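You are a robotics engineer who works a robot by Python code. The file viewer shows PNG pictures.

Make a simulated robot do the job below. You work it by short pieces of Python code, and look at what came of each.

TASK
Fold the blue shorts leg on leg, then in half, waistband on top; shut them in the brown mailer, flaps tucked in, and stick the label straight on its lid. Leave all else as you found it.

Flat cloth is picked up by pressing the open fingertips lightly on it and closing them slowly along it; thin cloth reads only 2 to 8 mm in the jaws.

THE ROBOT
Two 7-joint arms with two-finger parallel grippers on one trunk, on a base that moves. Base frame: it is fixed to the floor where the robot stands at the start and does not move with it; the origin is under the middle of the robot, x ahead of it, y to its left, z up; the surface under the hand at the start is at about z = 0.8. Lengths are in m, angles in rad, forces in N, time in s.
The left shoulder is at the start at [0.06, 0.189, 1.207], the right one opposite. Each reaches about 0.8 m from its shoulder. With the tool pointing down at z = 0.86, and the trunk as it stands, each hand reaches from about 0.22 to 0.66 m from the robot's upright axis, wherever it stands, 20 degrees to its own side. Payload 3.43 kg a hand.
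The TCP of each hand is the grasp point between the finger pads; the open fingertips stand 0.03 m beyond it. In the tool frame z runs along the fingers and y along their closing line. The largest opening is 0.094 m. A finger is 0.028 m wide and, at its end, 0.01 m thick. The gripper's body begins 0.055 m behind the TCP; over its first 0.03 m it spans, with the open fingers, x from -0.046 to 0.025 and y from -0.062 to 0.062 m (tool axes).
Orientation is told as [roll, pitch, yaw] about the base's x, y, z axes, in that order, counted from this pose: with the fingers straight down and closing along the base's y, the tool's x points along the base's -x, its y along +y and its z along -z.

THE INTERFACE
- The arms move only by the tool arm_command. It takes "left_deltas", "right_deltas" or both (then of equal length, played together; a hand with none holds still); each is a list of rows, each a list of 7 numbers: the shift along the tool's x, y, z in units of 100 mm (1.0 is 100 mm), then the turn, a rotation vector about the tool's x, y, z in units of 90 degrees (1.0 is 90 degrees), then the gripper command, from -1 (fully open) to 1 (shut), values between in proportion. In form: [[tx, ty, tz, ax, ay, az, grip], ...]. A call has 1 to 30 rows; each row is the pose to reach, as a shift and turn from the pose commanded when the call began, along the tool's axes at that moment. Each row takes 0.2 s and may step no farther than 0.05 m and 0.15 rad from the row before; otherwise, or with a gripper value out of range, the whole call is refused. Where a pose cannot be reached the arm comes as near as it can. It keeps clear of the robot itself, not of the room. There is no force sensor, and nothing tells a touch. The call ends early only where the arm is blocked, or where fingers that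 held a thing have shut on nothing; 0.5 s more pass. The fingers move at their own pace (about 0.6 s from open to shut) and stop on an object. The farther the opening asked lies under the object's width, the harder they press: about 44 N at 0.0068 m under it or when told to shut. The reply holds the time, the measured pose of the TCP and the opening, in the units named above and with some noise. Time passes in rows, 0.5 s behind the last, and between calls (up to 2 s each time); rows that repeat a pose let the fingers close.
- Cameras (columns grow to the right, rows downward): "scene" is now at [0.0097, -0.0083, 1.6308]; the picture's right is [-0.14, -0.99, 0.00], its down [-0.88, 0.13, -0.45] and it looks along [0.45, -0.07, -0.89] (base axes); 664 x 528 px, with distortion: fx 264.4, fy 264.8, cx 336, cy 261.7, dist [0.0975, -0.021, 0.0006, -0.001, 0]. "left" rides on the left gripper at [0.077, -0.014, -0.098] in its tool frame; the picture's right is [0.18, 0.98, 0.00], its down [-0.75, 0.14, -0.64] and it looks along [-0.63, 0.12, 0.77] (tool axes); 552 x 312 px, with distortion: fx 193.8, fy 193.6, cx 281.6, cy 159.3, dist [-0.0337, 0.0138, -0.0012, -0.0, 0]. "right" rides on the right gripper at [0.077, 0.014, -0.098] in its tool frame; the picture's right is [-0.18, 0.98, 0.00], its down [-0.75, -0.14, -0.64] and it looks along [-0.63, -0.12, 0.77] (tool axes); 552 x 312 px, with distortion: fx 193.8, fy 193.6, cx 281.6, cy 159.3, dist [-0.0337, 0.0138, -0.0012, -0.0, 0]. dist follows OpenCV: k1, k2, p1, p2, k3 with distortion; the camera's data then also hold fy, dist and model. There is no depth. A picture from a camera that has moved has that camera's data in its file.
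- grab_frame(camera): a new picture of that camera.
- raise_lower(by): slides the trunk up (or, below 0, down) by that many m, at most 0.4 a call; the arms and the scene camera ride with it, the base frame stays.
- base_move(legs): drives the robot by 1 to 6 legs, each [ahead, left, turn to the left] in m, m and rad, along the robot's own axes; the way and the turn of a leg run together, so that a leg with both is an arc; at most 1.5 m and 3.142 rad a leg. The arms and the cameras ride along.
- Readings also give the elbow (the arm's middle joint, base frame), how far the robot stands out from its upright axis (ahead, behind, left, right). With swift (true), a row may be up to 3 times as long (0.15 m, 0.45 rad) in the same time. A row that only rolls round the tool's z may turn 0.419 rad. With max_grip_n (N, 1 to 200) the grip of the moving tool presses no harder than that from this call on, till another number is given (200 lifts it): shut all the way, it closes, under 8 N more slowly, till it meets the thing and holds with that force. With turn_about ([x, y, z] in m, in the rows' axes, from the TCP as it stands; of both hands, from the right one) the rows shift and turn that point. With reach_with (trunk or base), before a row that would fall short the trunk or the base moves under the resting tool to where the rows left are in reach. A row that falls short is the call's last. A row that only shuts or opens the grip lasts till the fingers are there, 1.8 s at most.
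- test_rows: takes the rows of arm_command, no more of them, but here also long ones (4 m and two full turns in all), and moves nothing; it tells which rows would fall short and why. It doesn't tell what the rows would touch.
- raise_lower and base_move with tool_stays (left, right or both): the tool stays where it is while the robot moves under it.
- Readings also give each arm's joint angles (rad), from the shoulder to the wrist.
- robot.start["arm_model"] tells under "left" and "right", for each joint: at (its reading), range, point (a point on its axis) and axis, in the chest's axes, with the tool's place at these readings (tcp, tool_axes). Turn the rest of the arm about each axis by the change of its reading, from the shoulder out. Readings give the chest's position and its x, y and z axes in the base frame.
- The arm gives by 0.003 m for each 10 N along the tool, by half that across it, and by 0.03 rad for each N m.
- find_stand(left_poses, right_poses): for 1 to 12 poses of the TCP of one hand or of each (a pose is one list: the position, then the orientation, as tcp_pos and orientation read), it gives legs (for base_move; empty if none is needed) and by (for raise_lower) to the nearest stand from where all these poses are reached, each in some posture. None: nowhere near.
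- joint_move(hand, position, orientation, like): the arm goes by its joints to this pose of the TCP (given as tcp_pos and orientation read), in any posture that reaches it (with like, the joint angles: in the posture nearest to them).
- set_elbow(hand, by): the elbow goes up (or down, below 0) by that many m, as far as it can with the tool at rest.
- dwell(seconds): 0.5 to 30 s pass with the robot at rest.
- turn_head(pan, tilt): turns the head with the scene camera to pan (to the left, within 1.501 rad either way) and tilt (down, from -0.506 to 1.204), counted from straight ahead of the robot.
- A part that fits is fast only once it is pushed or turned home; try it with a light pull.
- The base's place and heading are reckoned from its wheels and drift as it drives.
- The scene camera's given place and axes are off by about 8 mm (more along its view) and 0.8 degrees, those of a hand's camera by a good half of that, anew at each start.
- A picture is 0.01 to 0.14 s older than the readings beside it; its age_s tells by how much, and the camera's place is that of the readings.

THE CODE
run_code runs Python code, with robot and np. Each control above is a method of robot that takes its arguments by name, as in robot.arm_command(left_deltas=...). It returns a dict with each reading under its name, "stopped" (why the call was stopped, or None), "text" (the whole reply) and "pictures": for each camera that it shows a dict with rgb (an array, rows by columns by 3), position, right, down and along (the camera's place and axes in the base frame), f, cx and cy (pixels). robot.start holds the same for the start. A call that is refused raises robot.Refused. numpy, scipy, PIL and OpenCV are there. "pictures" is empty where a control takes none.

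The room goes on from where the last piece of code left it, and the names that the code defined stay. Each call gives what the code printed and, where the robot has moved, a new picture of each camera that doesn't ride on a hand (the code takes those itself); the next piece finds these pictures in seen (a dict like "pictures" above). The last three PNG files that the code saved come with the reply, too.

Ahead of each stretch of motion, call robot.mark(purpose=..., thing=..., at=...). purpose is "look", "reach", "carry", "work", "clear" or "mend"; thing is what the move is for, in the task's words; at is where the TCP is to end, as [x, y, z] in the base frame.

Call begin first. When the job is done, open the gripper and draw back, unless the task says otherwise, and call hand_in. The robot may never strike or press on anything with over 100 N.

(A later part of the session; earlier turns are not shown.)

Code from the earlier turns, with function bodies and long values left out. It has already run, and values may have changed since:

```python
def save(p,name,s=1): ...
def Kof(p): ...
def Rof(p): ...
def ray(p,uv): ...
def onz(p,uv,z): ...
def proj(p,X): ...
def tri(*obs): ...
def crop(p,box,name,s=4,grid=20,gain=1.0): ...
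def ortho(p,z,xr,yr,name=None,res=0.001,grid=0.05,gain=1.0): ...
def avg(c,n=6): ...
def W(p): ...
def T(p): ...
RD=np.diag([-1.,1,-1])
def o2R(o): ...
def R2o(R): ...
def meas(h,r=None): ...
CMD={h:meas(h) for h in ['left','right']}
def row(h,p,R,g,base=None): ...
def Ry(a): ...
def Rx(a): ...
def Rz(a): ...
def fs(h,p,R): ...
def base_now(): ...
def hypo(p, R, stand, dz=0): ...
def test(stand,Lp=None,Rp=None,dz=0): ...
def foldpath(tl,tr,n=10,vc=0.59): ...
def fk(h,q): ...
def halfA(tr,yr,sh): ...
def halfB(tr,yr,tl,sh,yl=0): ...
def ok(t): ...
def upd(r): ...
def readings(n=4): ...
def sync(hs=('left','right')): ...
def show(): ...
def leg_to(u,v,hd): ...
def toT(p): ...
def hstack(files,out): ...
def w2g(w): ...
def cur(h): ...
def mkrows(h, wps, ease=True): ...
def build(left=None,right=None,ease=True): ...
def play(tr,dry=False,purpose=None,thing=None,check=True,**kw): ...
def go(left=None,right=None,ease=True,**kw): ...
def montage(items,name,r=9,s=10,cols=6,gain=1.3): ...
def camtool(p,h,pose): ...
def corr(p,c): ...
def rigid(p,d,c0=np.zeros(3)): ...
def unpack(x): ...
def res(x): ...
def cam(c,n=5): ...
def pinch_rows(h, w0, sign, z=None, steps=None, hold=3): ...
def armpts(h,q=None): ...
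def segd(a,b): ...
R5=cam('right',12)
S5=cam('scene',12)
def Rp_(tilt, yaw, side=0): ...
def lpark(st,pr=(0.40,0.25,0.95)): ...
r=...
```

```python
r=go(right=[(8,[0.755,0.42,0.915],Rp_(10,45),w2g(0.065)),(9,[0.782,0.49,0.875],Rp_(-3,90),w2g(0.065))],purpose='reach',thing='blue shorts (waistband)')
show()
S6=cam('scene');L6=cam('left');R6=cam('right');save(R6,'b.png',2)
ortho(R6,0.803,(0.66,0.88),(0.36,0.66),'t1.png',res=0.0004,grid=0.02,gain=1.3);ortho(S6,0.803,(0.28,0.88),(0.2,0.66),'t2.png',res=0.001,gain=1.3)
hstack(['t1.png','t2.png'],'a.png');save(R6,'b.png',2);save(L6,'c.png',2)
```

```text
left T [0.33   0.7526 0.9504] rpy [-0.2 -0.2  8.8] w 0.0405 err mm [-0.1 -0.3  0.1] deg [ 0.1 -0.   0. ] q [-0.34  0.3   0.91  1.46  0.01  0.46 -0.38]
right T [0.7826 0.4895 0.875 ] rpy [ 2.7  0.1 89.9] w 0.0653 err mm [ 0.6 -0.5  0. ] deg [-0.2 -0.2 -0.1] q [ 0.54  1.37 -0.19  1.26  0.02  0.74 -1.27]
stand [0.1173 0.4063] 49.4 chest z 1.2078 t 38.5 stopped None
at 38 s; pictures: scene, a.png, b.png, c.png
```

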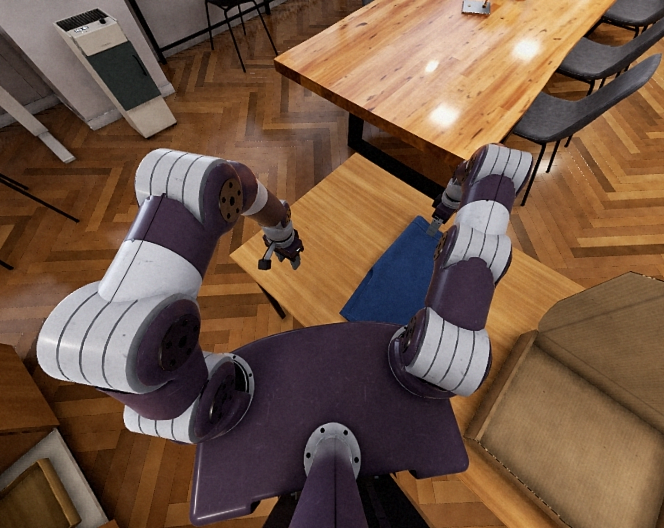

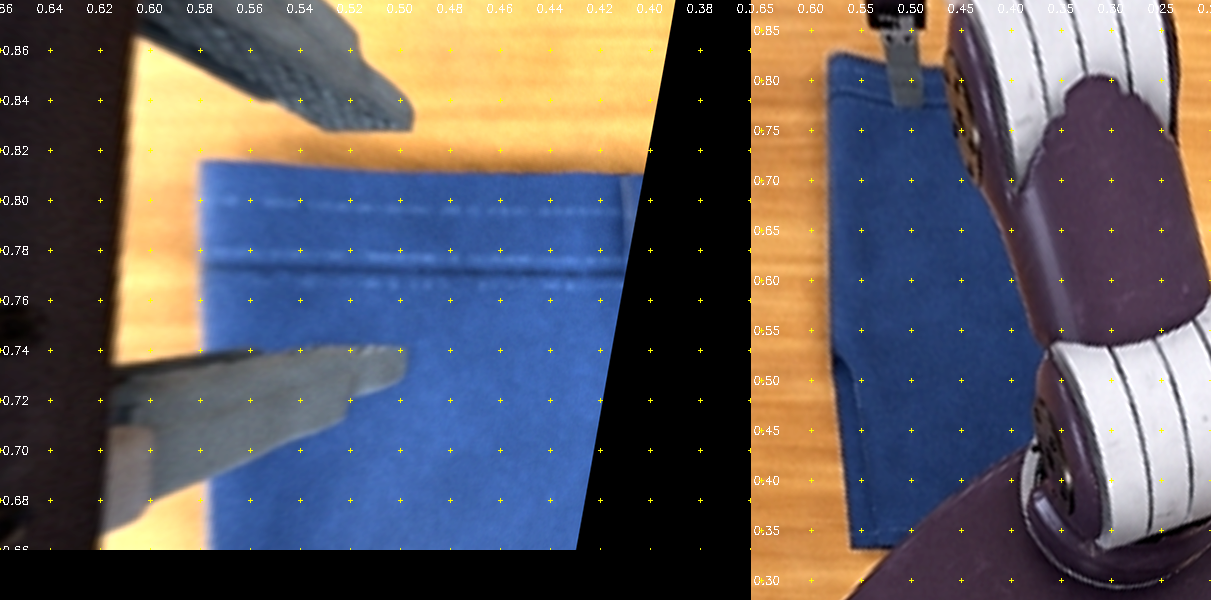

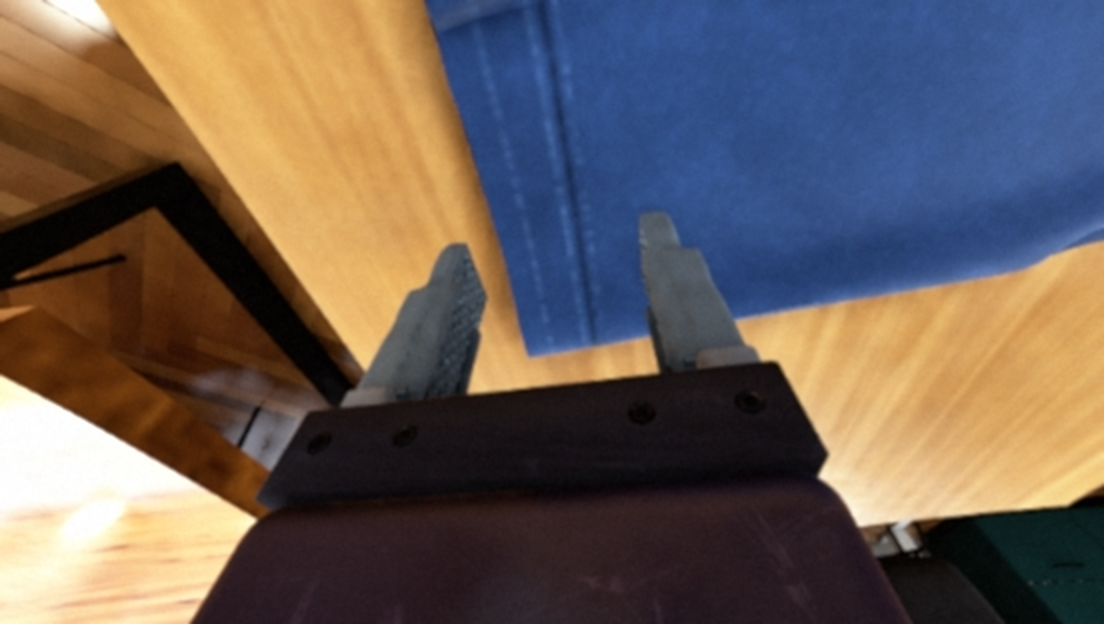

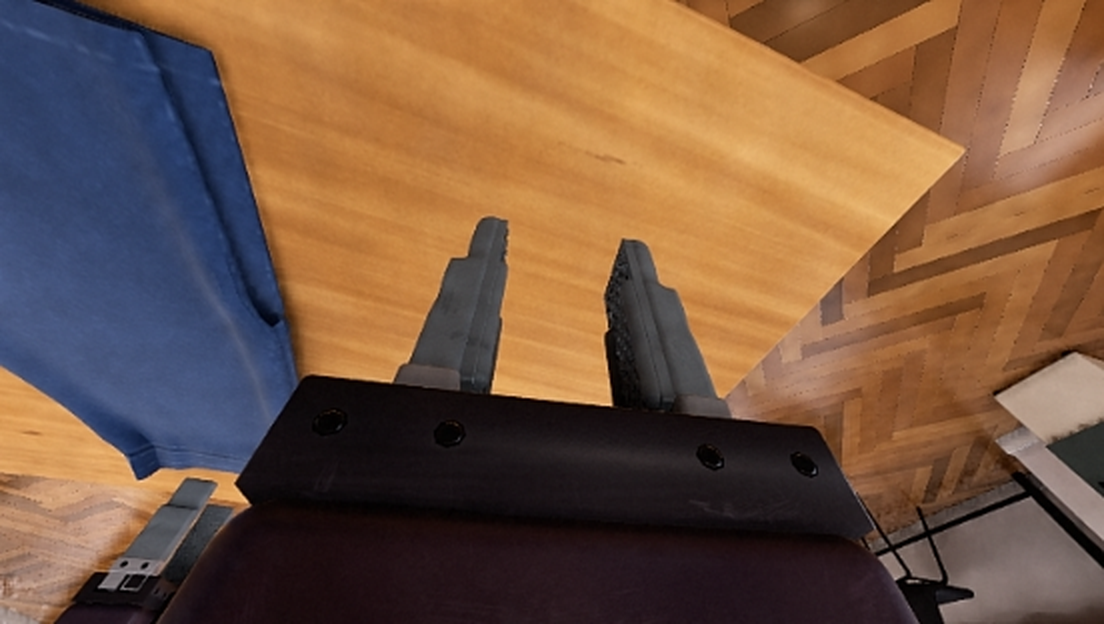

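```python
def by_tip(N,R,w,sign): return np.array(N)-R@np.array([0,sign*w/2,0.03])
N=np.array([0.7525,0.482,0.7995]); RW=Rp_(-6,90)
p=by_tip(N,RW,0.065,1); print(p,p+RW@[0,-0.0325,0.03])
r=go(right=[(3,p+[0,0,0.015],RW,None),(3,p,RW,None)],purpose='reach',thing='blue shorts (waistband)')
show()
L6=cam('left');R6=cam('right');save(R6,'b.png',2);crop(L6,(30,180,150,290),'c.png',7,gain=1.4,grid=0)
```

```text
[0.788  0.482  0.8259] [0.8171 0.482  0.7927]
left T [0.3293 0.7523 0.9508] rpy [-0.2 -0.2  8.8] w 0.0405 err mm [-0.8 -0.6  0.5] deg [ 0.1 -0.   0. ] q [-0.34  0.3   0.91  1.46  0.01  0.46 -0.38]
right T [0.7887 0.4814 0.8292] rpy [ 5.6  0.1 89.9] w 0.0648 err mm [ 0.7 -0.6  3.3] deg [-0.2 -0.3 -0.1] q [ 0.56  1.56 -0.2   1.03  0.04  0.84 -1.3 ]
stand [0.1172 0.4063] 49.4 chest z 1.2079 t 40.0 stopped None
at 40 s; pictures: scene, b.png, c.png
```

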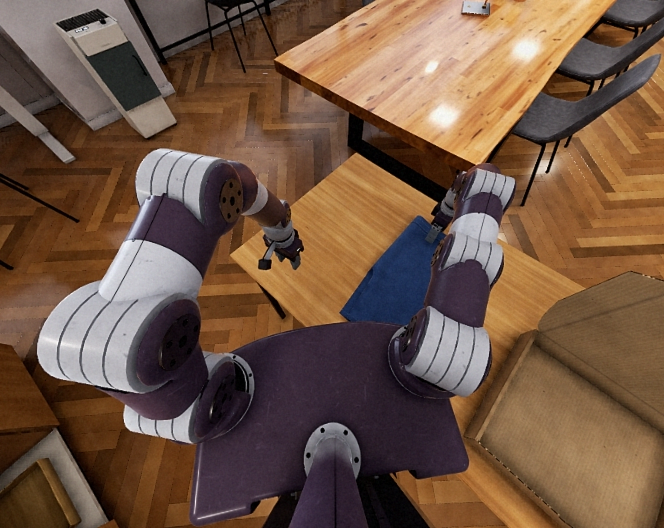

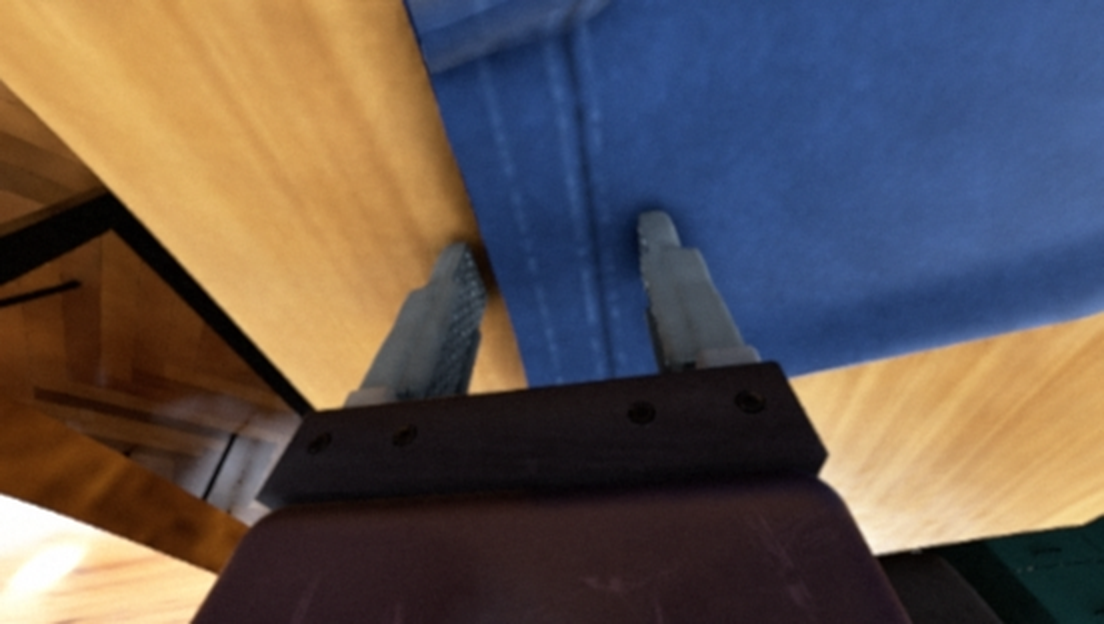

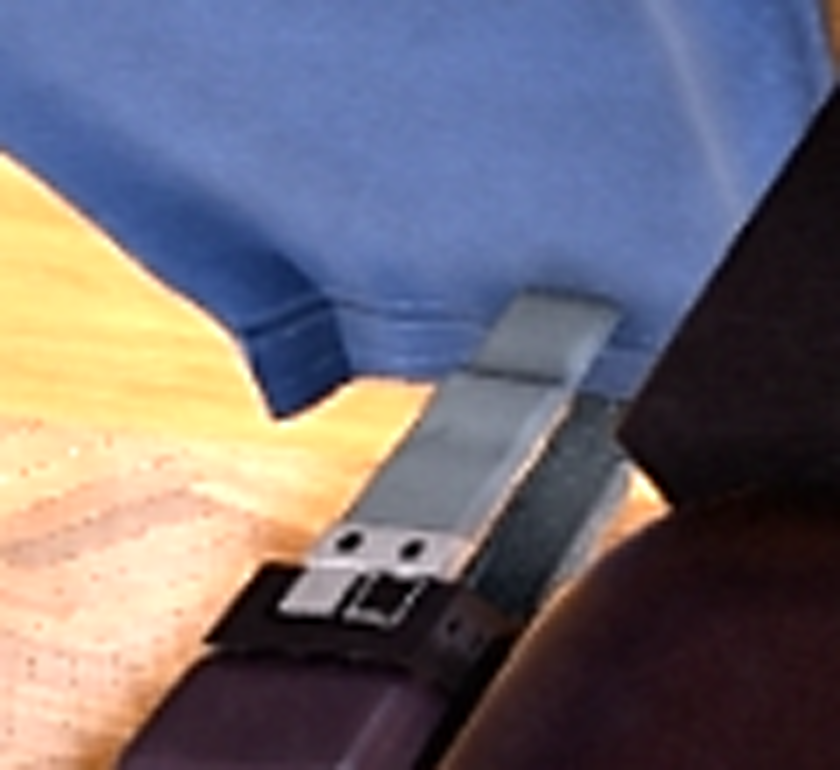

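```python
rows=[]
for w,a in [(0.057,6.0),(0.050,6.7),(0.043,7.7),(0.036,9),(0.029,10.3),(0.022,11),(0,11),(0,11),(0,11)]:
    R=Rp_(-a,90); rows.append((by_tip(N+[0,0,0.0003],R,max(w,0.014),1),R,w2g(w)))
r=play({'right':rows},purpose='work',thing='blue shorts (waistband)')
show()
L6=cam('left');R6=cam('right');crop(R6,(160,0,400,200),'b.png',5,gain=1.6,grid=0);crop(L6,(30,180,150,290),'c.png',7,gain=1.4,grid=0)
```

```text
left T [0.3298 0.7527 0.9504] rpy [-0.2 -0.2  8.8] w 0.0405 err mm [-0.3 -0.2  0.1] deg [ 0.1 -0.   0. ] q [-0.34  0.3   0.91  1.46  0.01  0.46 -0.38]
right T [0.7672 0.4818 0.8306] rpy [10.8  0.1 89.9] w 0.0111 err mm [ 2.1 -0.2  2.7] deg [-0.2 -0.1 -0.1] q [ 0.56  1.54 -0.18  1.06  0.07  0.91 -1.32]
stand [0.1173 0.4063] 49.4 chest z 1.208 t 42.2 stopped None
at 42 s; pictures: scene, b.png, c.png
```

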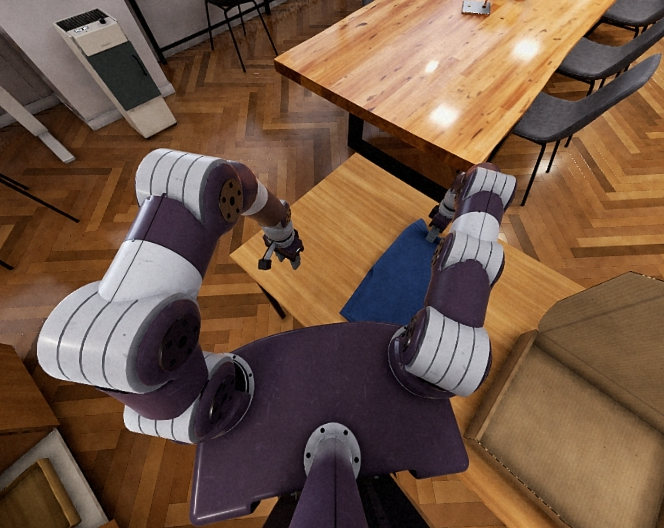

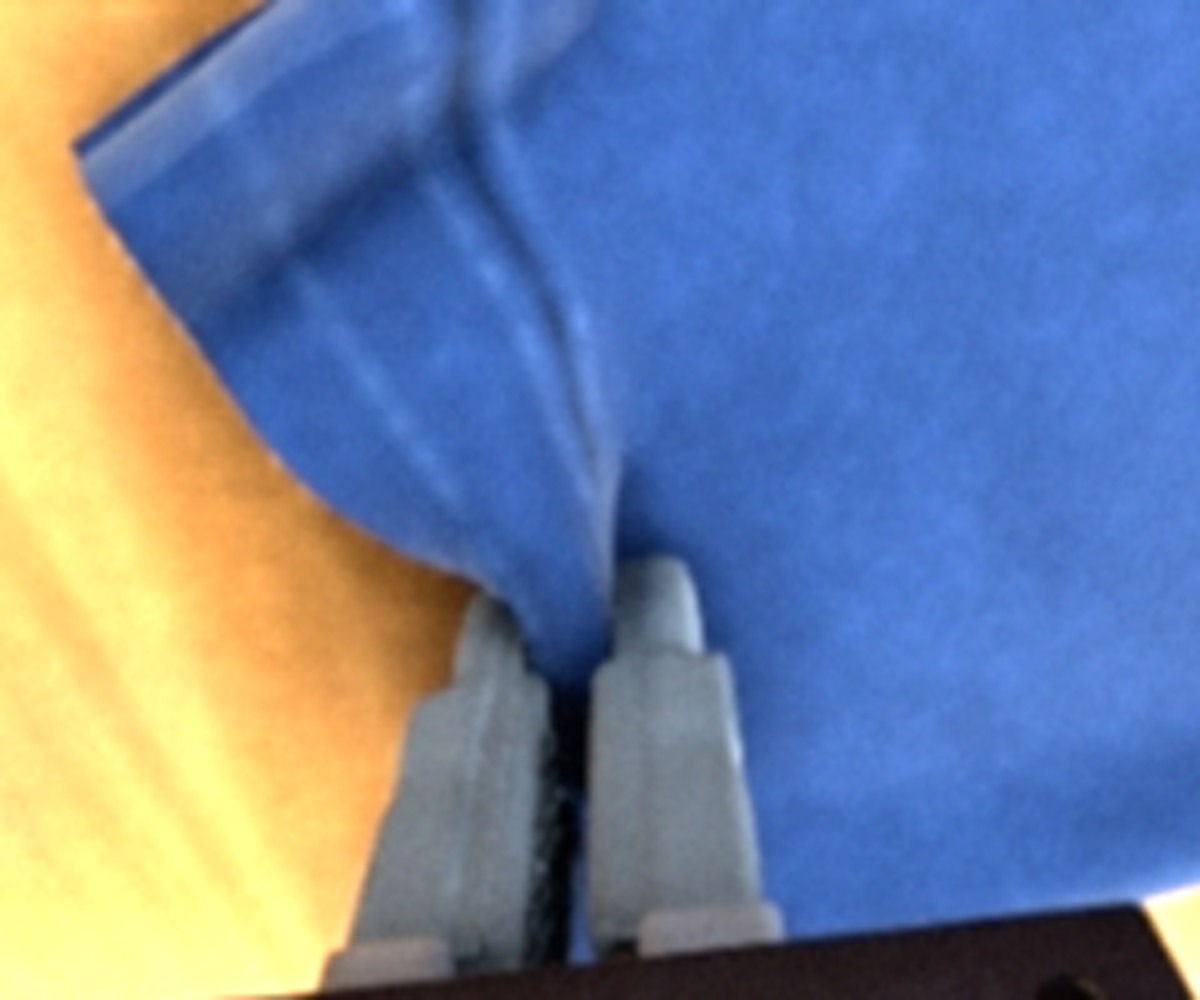

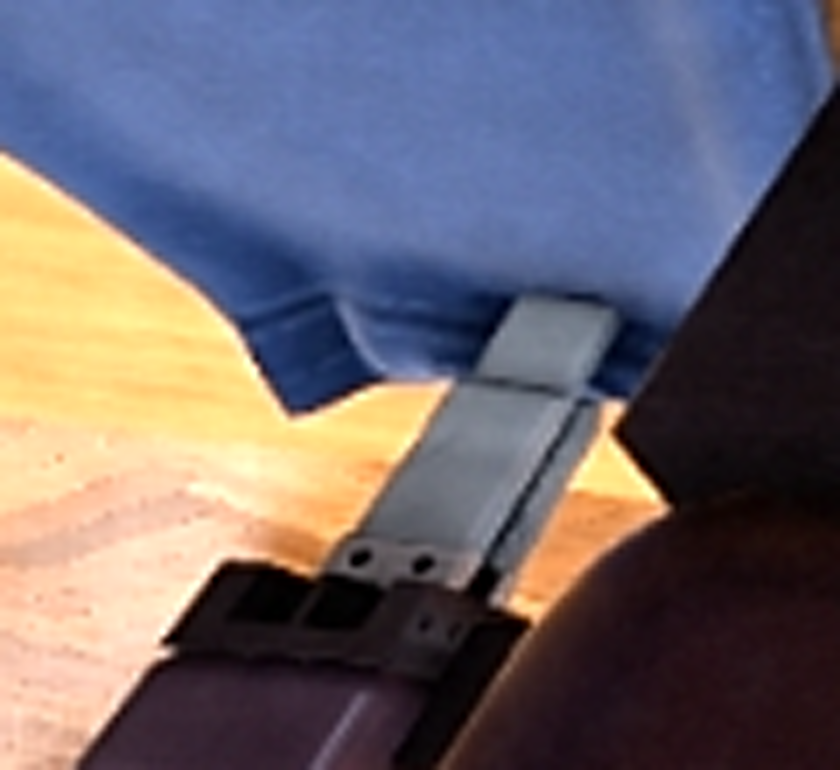

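```python
r=go(right=[(4,[0.748,0.482,0.865],Rp_(-8,90),1),(5,[0.69,0.482,0.94],Rp_(-2,90),1)],purpose='work',thing='blue shorts (waistband)')
show()
S6=cam('scene');L6=cam('left');R6=cam('right');crop(S6,(330,180,490,330),'a.png',6,gain=1.5,grid=0);save(R6,'b.png',2);crop(L6,(0,100,200,312),'c.png',5,gain=1.4,grid=0)
```

```text
left T [0.3302 0.7527 0.9504] rpy [-0.2 -0.2  8.8] w 0.0405 err mm [ 0.1 -0.2  0.1] deg [ 0.1 -0.   0. ] q [-0.34  0.3   0.91  1.46  0.01  0.46 -0.38]
right T [0.6904 0.4818 0.9398] rpy [ 2.1 -0.1 90. ] w 0.0108 err mm [ 0.4 -0.2 -0.2] deg [ 0.1  0.  -0. ] q [ 0.49  0.94 -0.04  1.79  0.03  0.49 -1.23]
stand [0.1173 0.4063] 49.4 chest z 1.2079 t 44.6 stopped None
at 45 s; pictures: scene, a.png, b.png, c.png
```

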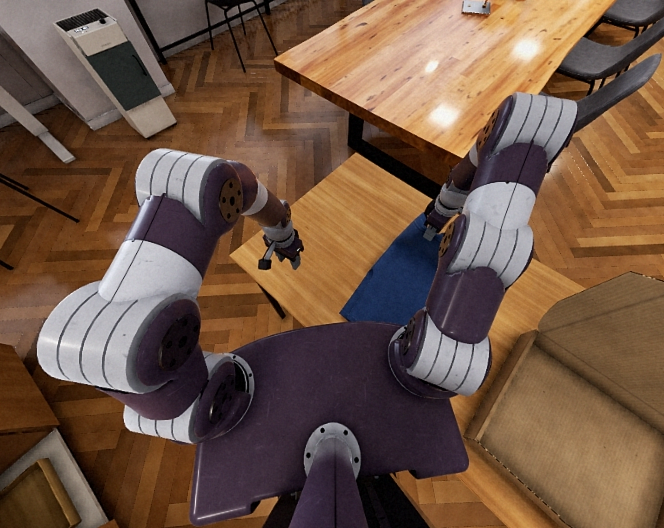

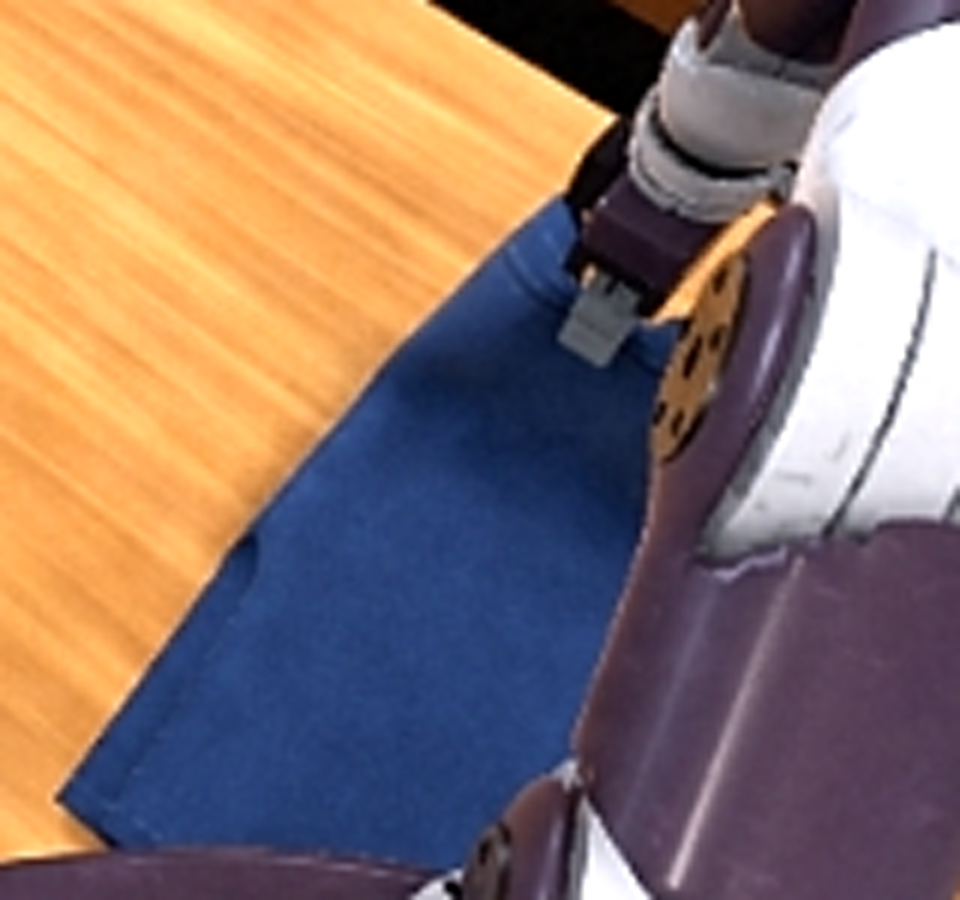

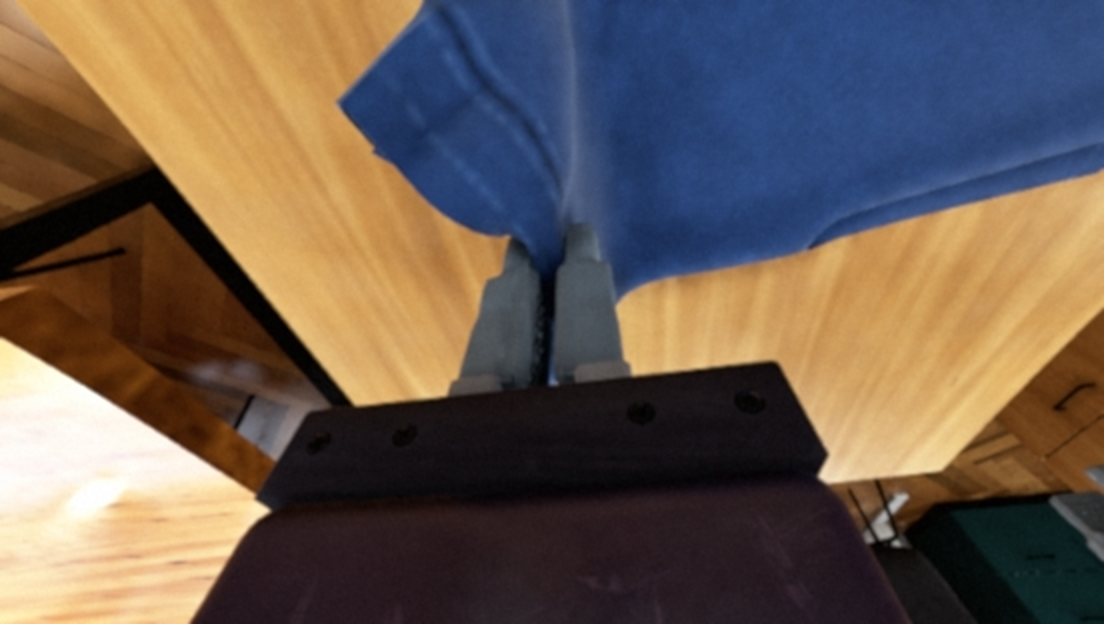

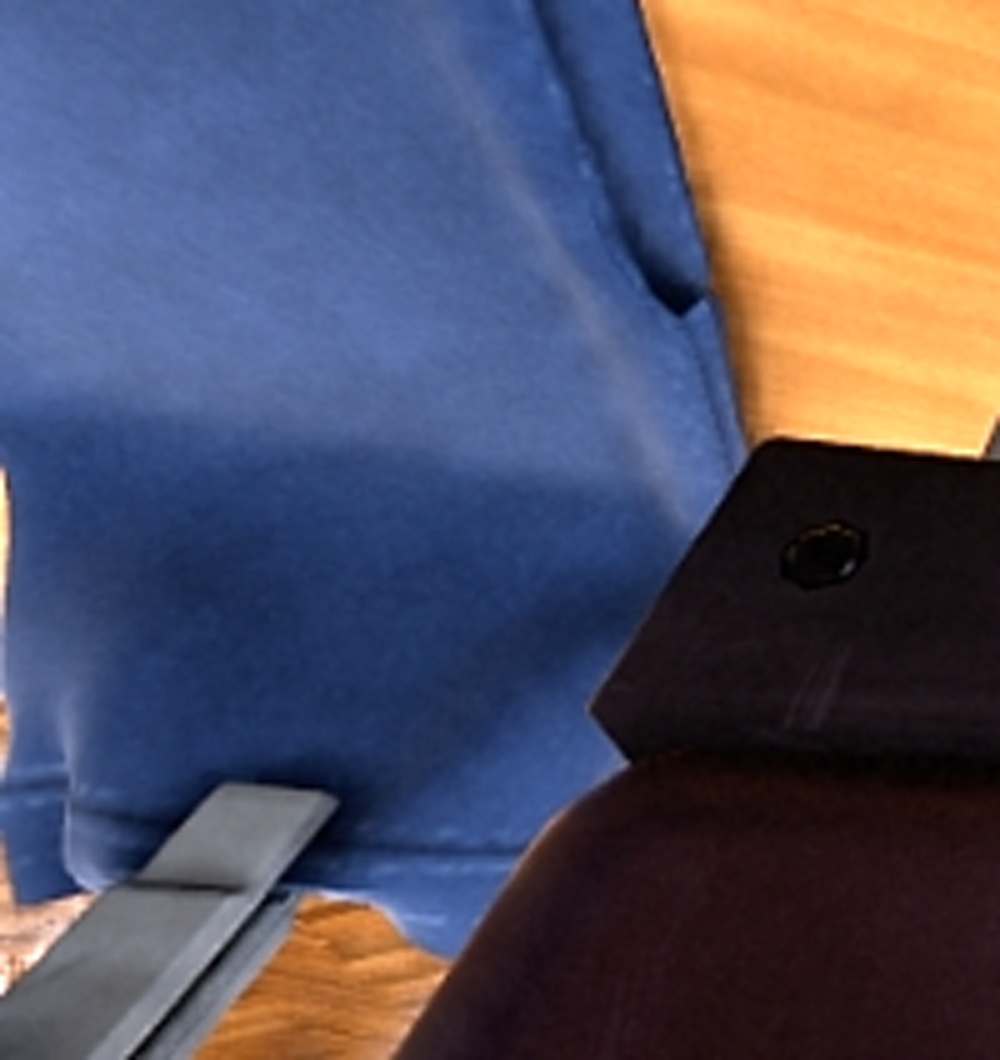

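```python
print(onz(L6,(106.3,24.7),0.80), onz(S6,(340,313),0.80))
for tl,sd in [(25,-10),(15,-10),(10,0),(0,0)]:
    tr=build(right=[(5,[0.575,0.482,0.99],Rp_(tl*.3,90,sd*.3),1),(5,[0.46,0.482,0.95],Rp_(tl*.7,90,sd*.7),1),(5,[0.405,0.482,0.87],Rp_(tl,90,sd),1),(3,[0.39,0.482,0.85],Rp_(tl,90,sd),1),(5,[0.33,0.482,0.85],Rp_(tl*.5,90,sd),1)])
    print(tl,sd);play(tr,dry=True)
```

```text
[0.3357 0.5591 0.8   ] [0.3342 0.5569 0.8   ]
25 -10
right rows 23 max step 0.033 ang 0.065
right hand would fall short: row 12, 13, 14, 15, 16, 17, 18, 19, 20, 21, 22, 23 (row 12: the arm would meet the robot's body; short by 0.02 m and 0.035 rad; the last pose is in reach with the trunk moved by 0.05 m; with reach_with the robot looks for a place from which the rows are in reach)
15 -10
right rows 23 max step 0.033 ang 0.039
right hand would fall short: row 13, 14, 15, 16, 17, 18, 19, 20, 21, 22, 23 (row 13: the arm would meet the robot's body; short by 0.015 m and 0.017 rad; another posture of the arm reaches the last pose; with reach_with the robot looks for a place from which the rows are in reach)
10 0
right rows 23 max step 0.033 ang 0.026
right hand would fall short: row 12, 13, 14, 15, 16, 17, 18, 19, 20, 21, 22, 23 (row 12: the arm would meet the robot's body; short by 0.011 m and 0.0 rad; the last pose is in reach with the trunk moved by 0.1 m; with reach_with the robot looks for a place from which the rows are in reach)
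0 0
right rows 23 max step 0.033 ang 0.010
every row is in reach
at 45 s; pictures: scene
```

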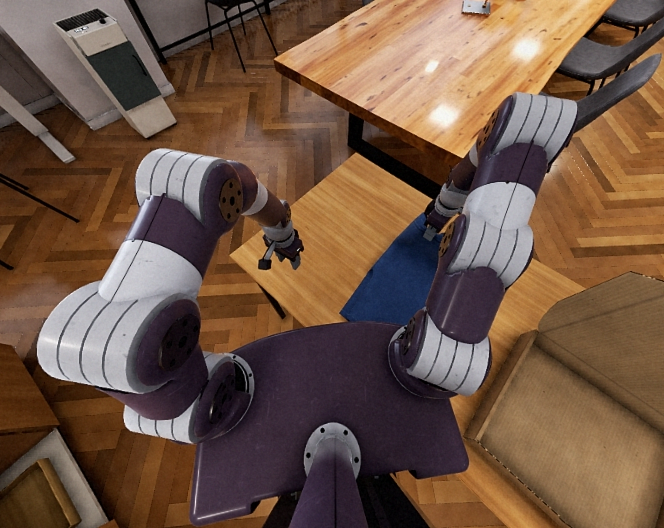

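```python
RV=Rp_(0,90)
r=go(right=[(5,[0.58,0.482,0.99],RV,1),(5,[0.47,0.482,0.955],RV,1),(6,[0.412,0.482,0.868],RV,1)],purpose='work',thing='blue shorts (waistband)')
show()
S6=cam('scene');L6=cam('left');R6=cam('right');crop(S6,(300,200,490,350),'a.png',6,gain=1.5,grid=0);save(R6,'b.png',2);crop(L6,(0,0,220,220),'c.png',5,gain=1.4,grid=20)
```

```text
left T [0.3294 0.753  0.9504] rpy [-0.3 -0.2  8.8] w 0.0405 err mm [-0.7  0.1  0.1] deg [0. 0. 0.] q [-0.34  0.3   0.91  1.46  0.01  0.46 -0.38]
right T [0.4128 0.4819 0.8677] rpy [ 0.2 -0.1 89.8] w 0.0108 err mm [ 0.8 -0.1 -0.3] deg [ 0.2  0.1 -0.2] q [-0.08  0.82  0.44  2.34 -0.01 -0.46 -0.62]
stand [0.1173 0.4063] 49.4 chest z 1.2078 t 49.8 stopped None
at 50 s; pictures: scene, a.png, b.png, c.png
```

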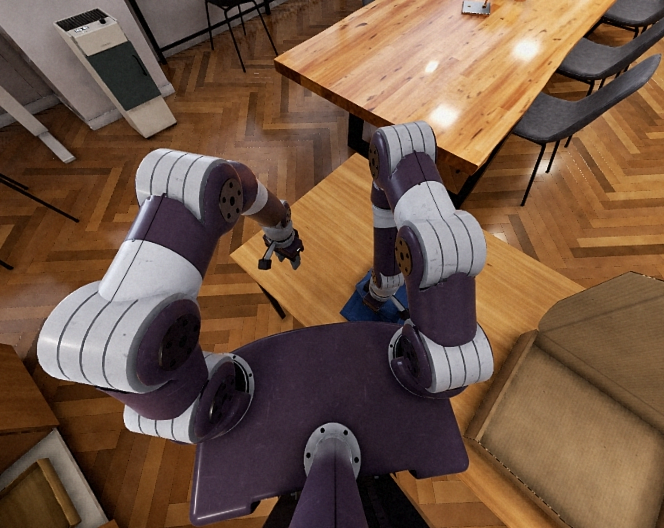

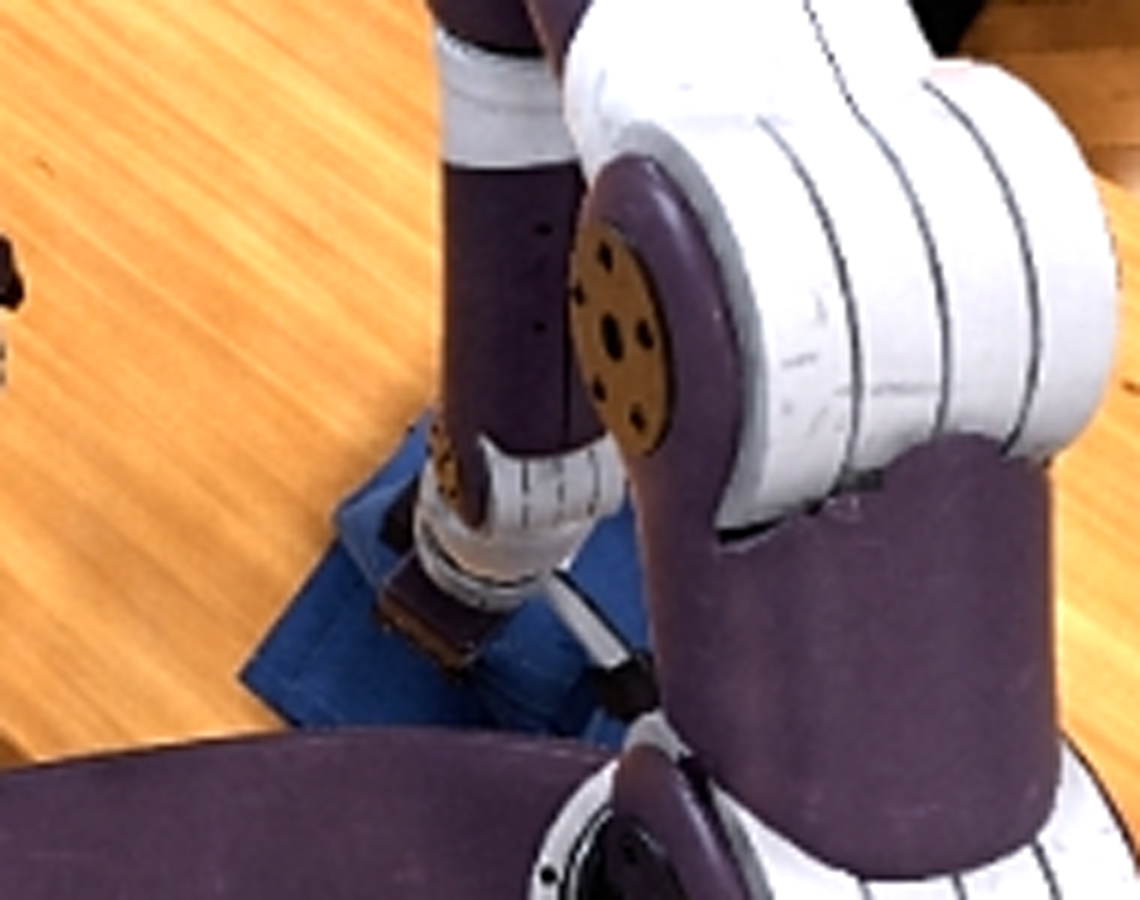

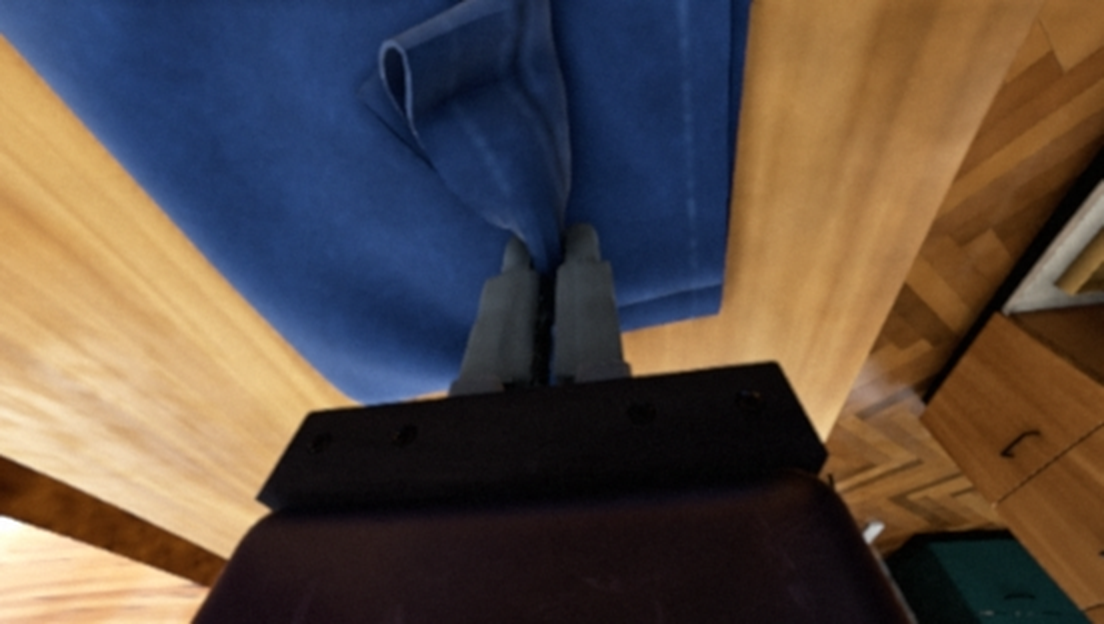

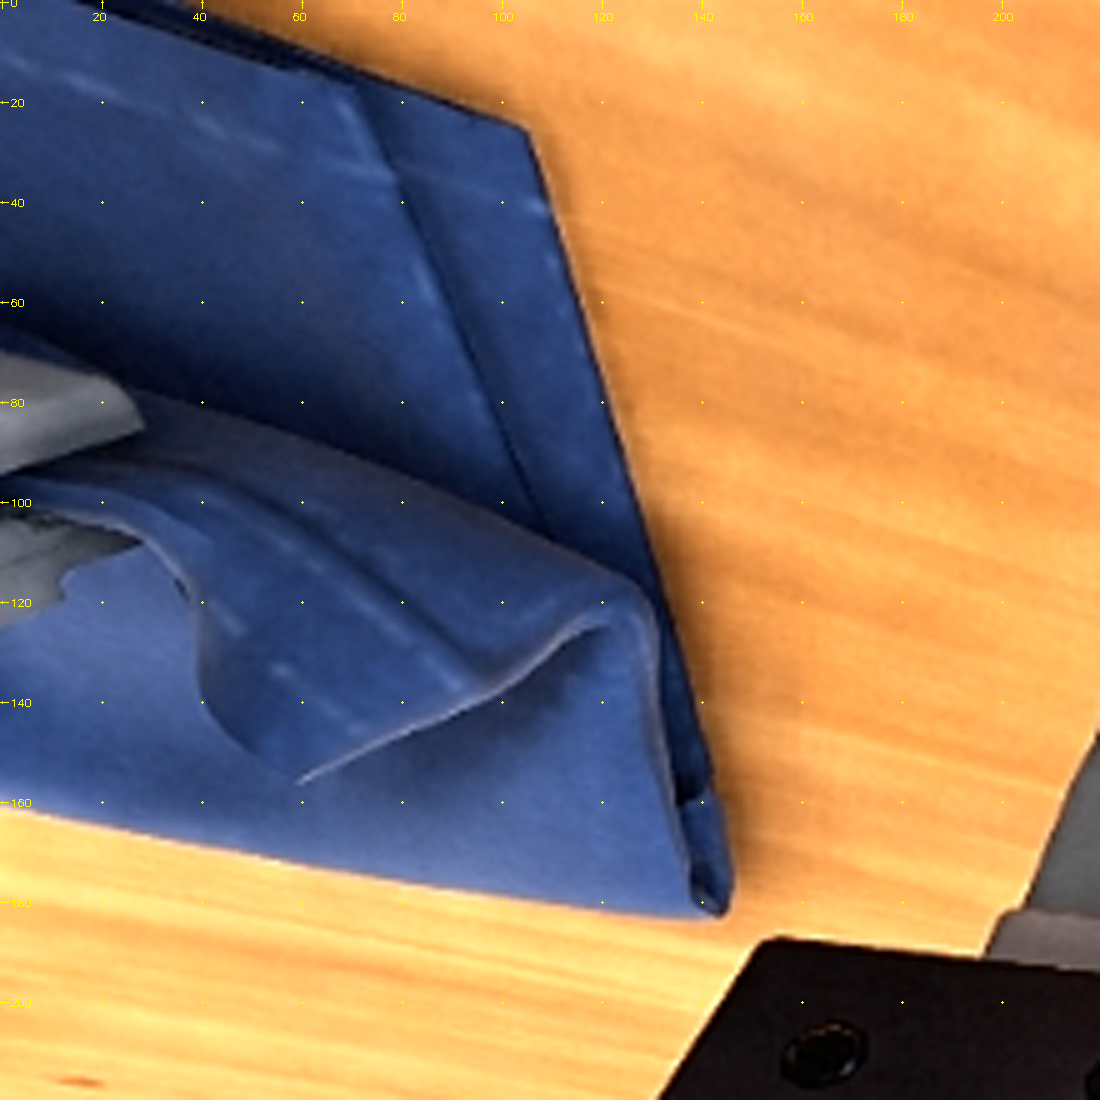

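```python
for uv in [(143,183),(60,172),(0,161)]: print('L',onz(L6,uv,0.812))
for uv in [(0,17),(85,112),(170,196)]: print('R',onz(R6,uv,0.810))
print('hem',onz(R6,(359.5,157),0.80),onz(R6,(375,2),0.80))
print('ear L',onz(L6,(59,156),0.83),onz(L6,(125,117),0.83))
ortho(R6,0.808,(0.28,0.66),(0.3,0.66),'a.png',res=0.0005,grid=0.02,gain=1.4)
```

```text
L [0.5752 0.5761 0.812 ]
L [0.5921 0.4434 0.812 ]
L [0.5927 0.3656 0.812 ]
R [0.5803 0.3813 0.81  ]
R [0.5846 0.4483 0.81  ]
R [0.5732 0.5705 0.81  ]
hem [0.3336 0.557  0.8   ] [0.3328 0.417  0.8   ]
ear L [0.5282 0.4765 0.83  ] [0.4261 0.5803 0.83  ]
at 50 s; pictures: a.png
```

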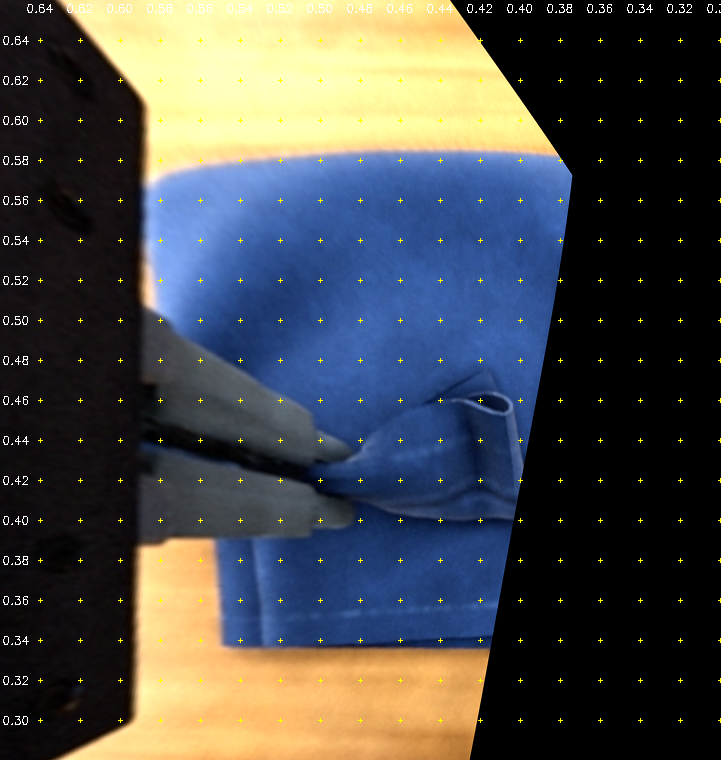

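```python
def far(u,z,a,w,v=0.482):
    R=Rp_(a,90); return by_tip([u,v,z],R,w,-1),R,w2g(w)
wp=[(3,[0.400,0.482,0.846],RV,1),(3,*far(0.405,0.814,-4,0.04)),(7,*far(0.335,0.8135,-12,0.04)),(3,*far(0.325,0.85,-14,0.04)),(5,[0.40,0.49,0.93],Rp_(-8,90),w2g(0.05))]
r=go(right=wp,purpose='clear',thing='blue shorts (waistband)')
show()
S6=cam('scene');L6=cam('left');R6=cam('right');crop(S6,(300,200,490,350),'a.png',6,gain=1.5,grid=0);save(R6,'b.png',2);crop(L6,(0,0,220,220),'c.png',5,gain=1.4,grid=20)
```

```text
right hand would fall short: row 17, 18, 19, 20, 21 (row 17: the arm would meet the robot's body; short by 0.015 m and 0.017 rad; another posture of the arm reaches the last pose; with reach_with the robot looks for a place from which the rows are in reach)
left T [0.3294 0.753  0.9504] rpy [-0.3 -0.2  8.8] w 0.0405 err mm [-0.7  0.1  0.1] deg [0. 0. 0.] q [-0.34  0.3   0.91  1.46  0.01  0.46 -0.38]
right T [0.4128 0.4819 0.8677] rpy [ 0.2 -0.1 89.8] w 0.0108 err mm [ 0.8 -0.1 -0.3] deg [ 0.2  0.1 -0.2] q [-0.08  0.82  0.44  2.34 -0.01 -0.46 -0.62]
stand [0.1173 0.4063] 49.4 chest z 1.2078 t 49.8 stopped None
at 50 s; pictures: scene, a.png, b.png, c.png
```

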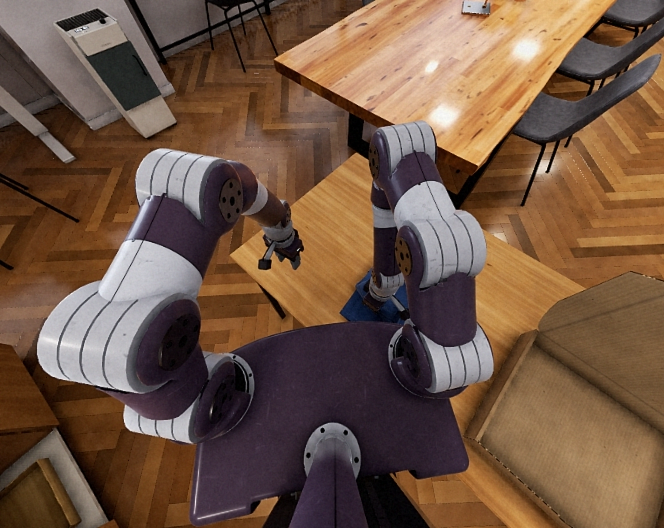

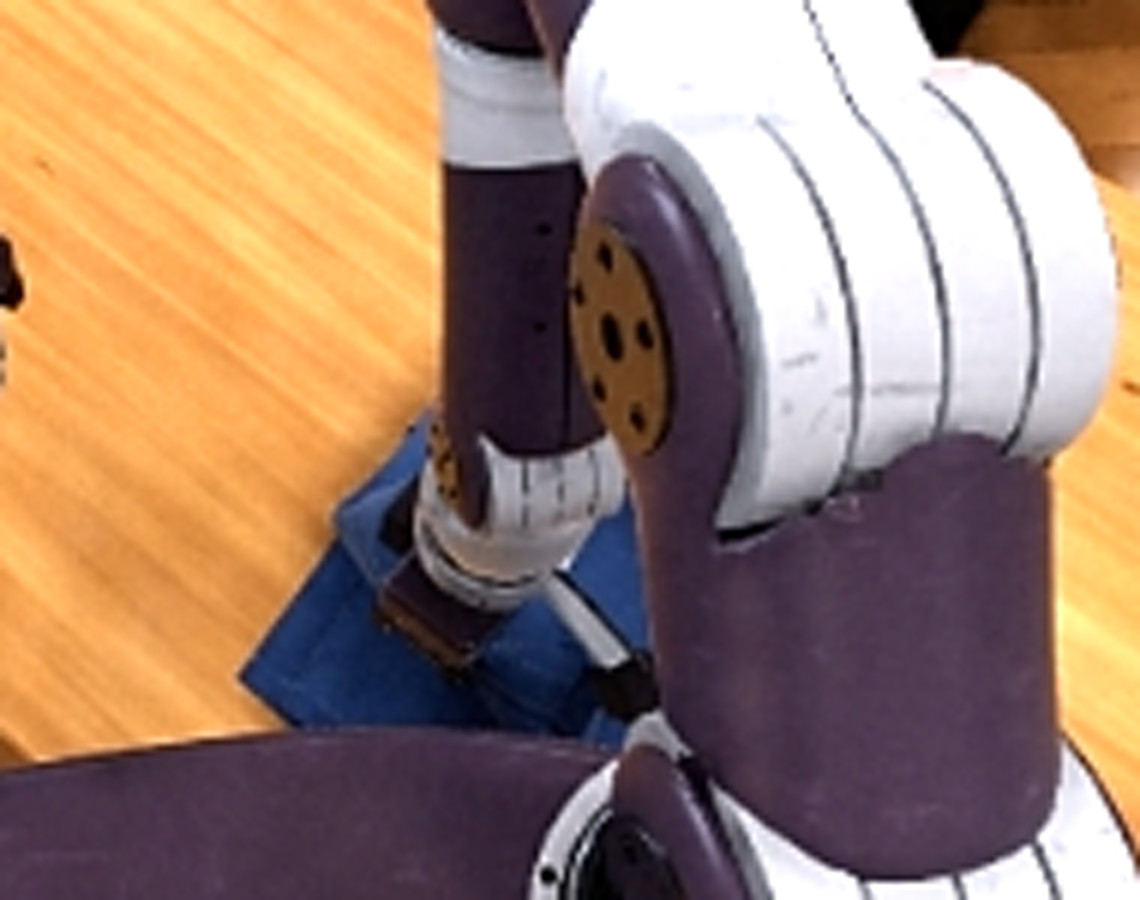

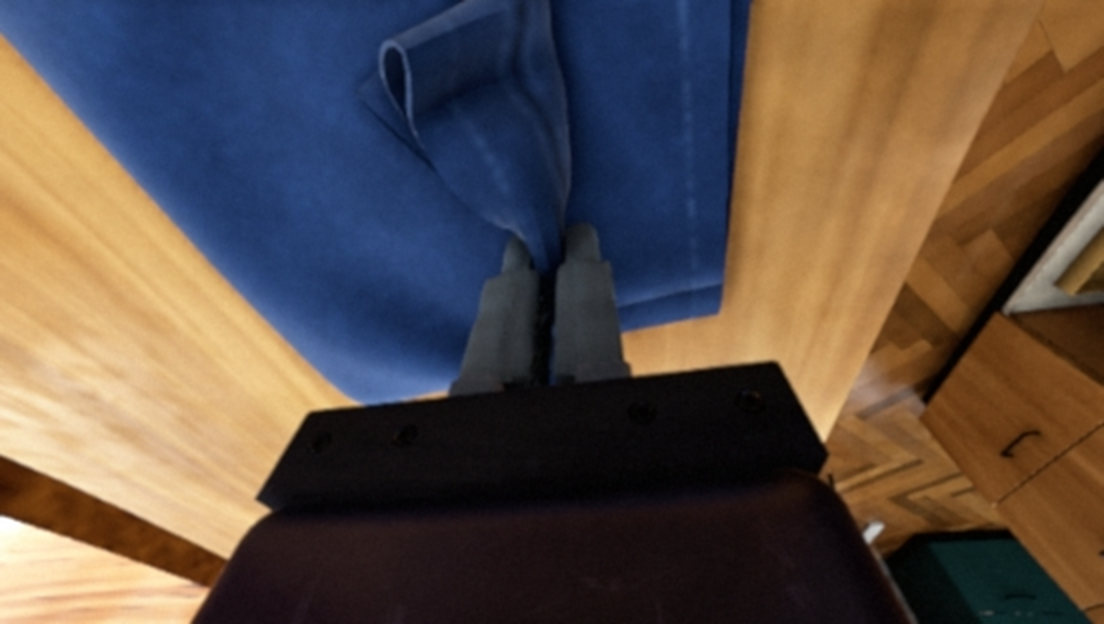

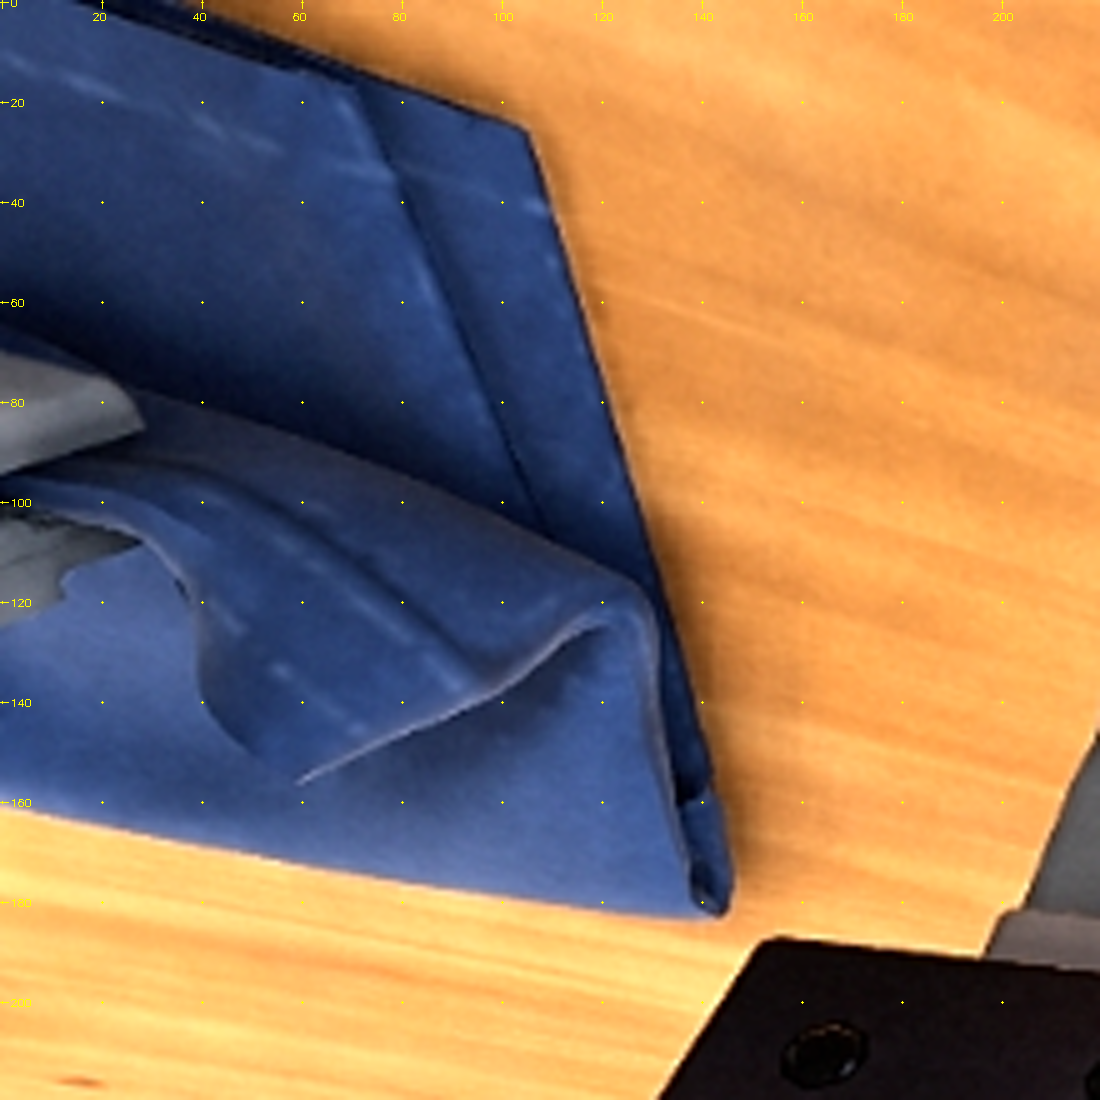

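```python
r=go(right=wp[:3],purpose='work',thing='blue shorts (waistband)')
show()
S6=cam('scene');L6=cam('left');R6=cam('right');crop(S6,(300,200,490,350),'a.png',6,gain=1.5,grid=0);save(R6,'b.png',2);crop(L6,(0,0,220,220),'c.png',5,gain=1.4,grid=20)
```

```text
left T [0.3293 0.753  0.9504] rpy [-0.3 -0.2  8.8] w 0.0405 err mm [-0.8  0.1  0.1] deg [0. 0. 0.] q [-0.34  0.3   0.91  1.46  0.01  0.46 -0.38]
right T [0.3219 0.4823 0.8455] rpy [11.6  0.  89.8] w 0.04 err mm [ 0.3  0.3 -1.5] deg [-0.2 -0.4 -0.2] q [-0.33  0.95  0.48  2.32 -0.36 -0.56 -0.08]
stand [0.1173 0.4063] 49.4 chest z 1.2078 t 53.3 stopped None
at 54 s; pictures: scene, a.png, b.png, c.png
```

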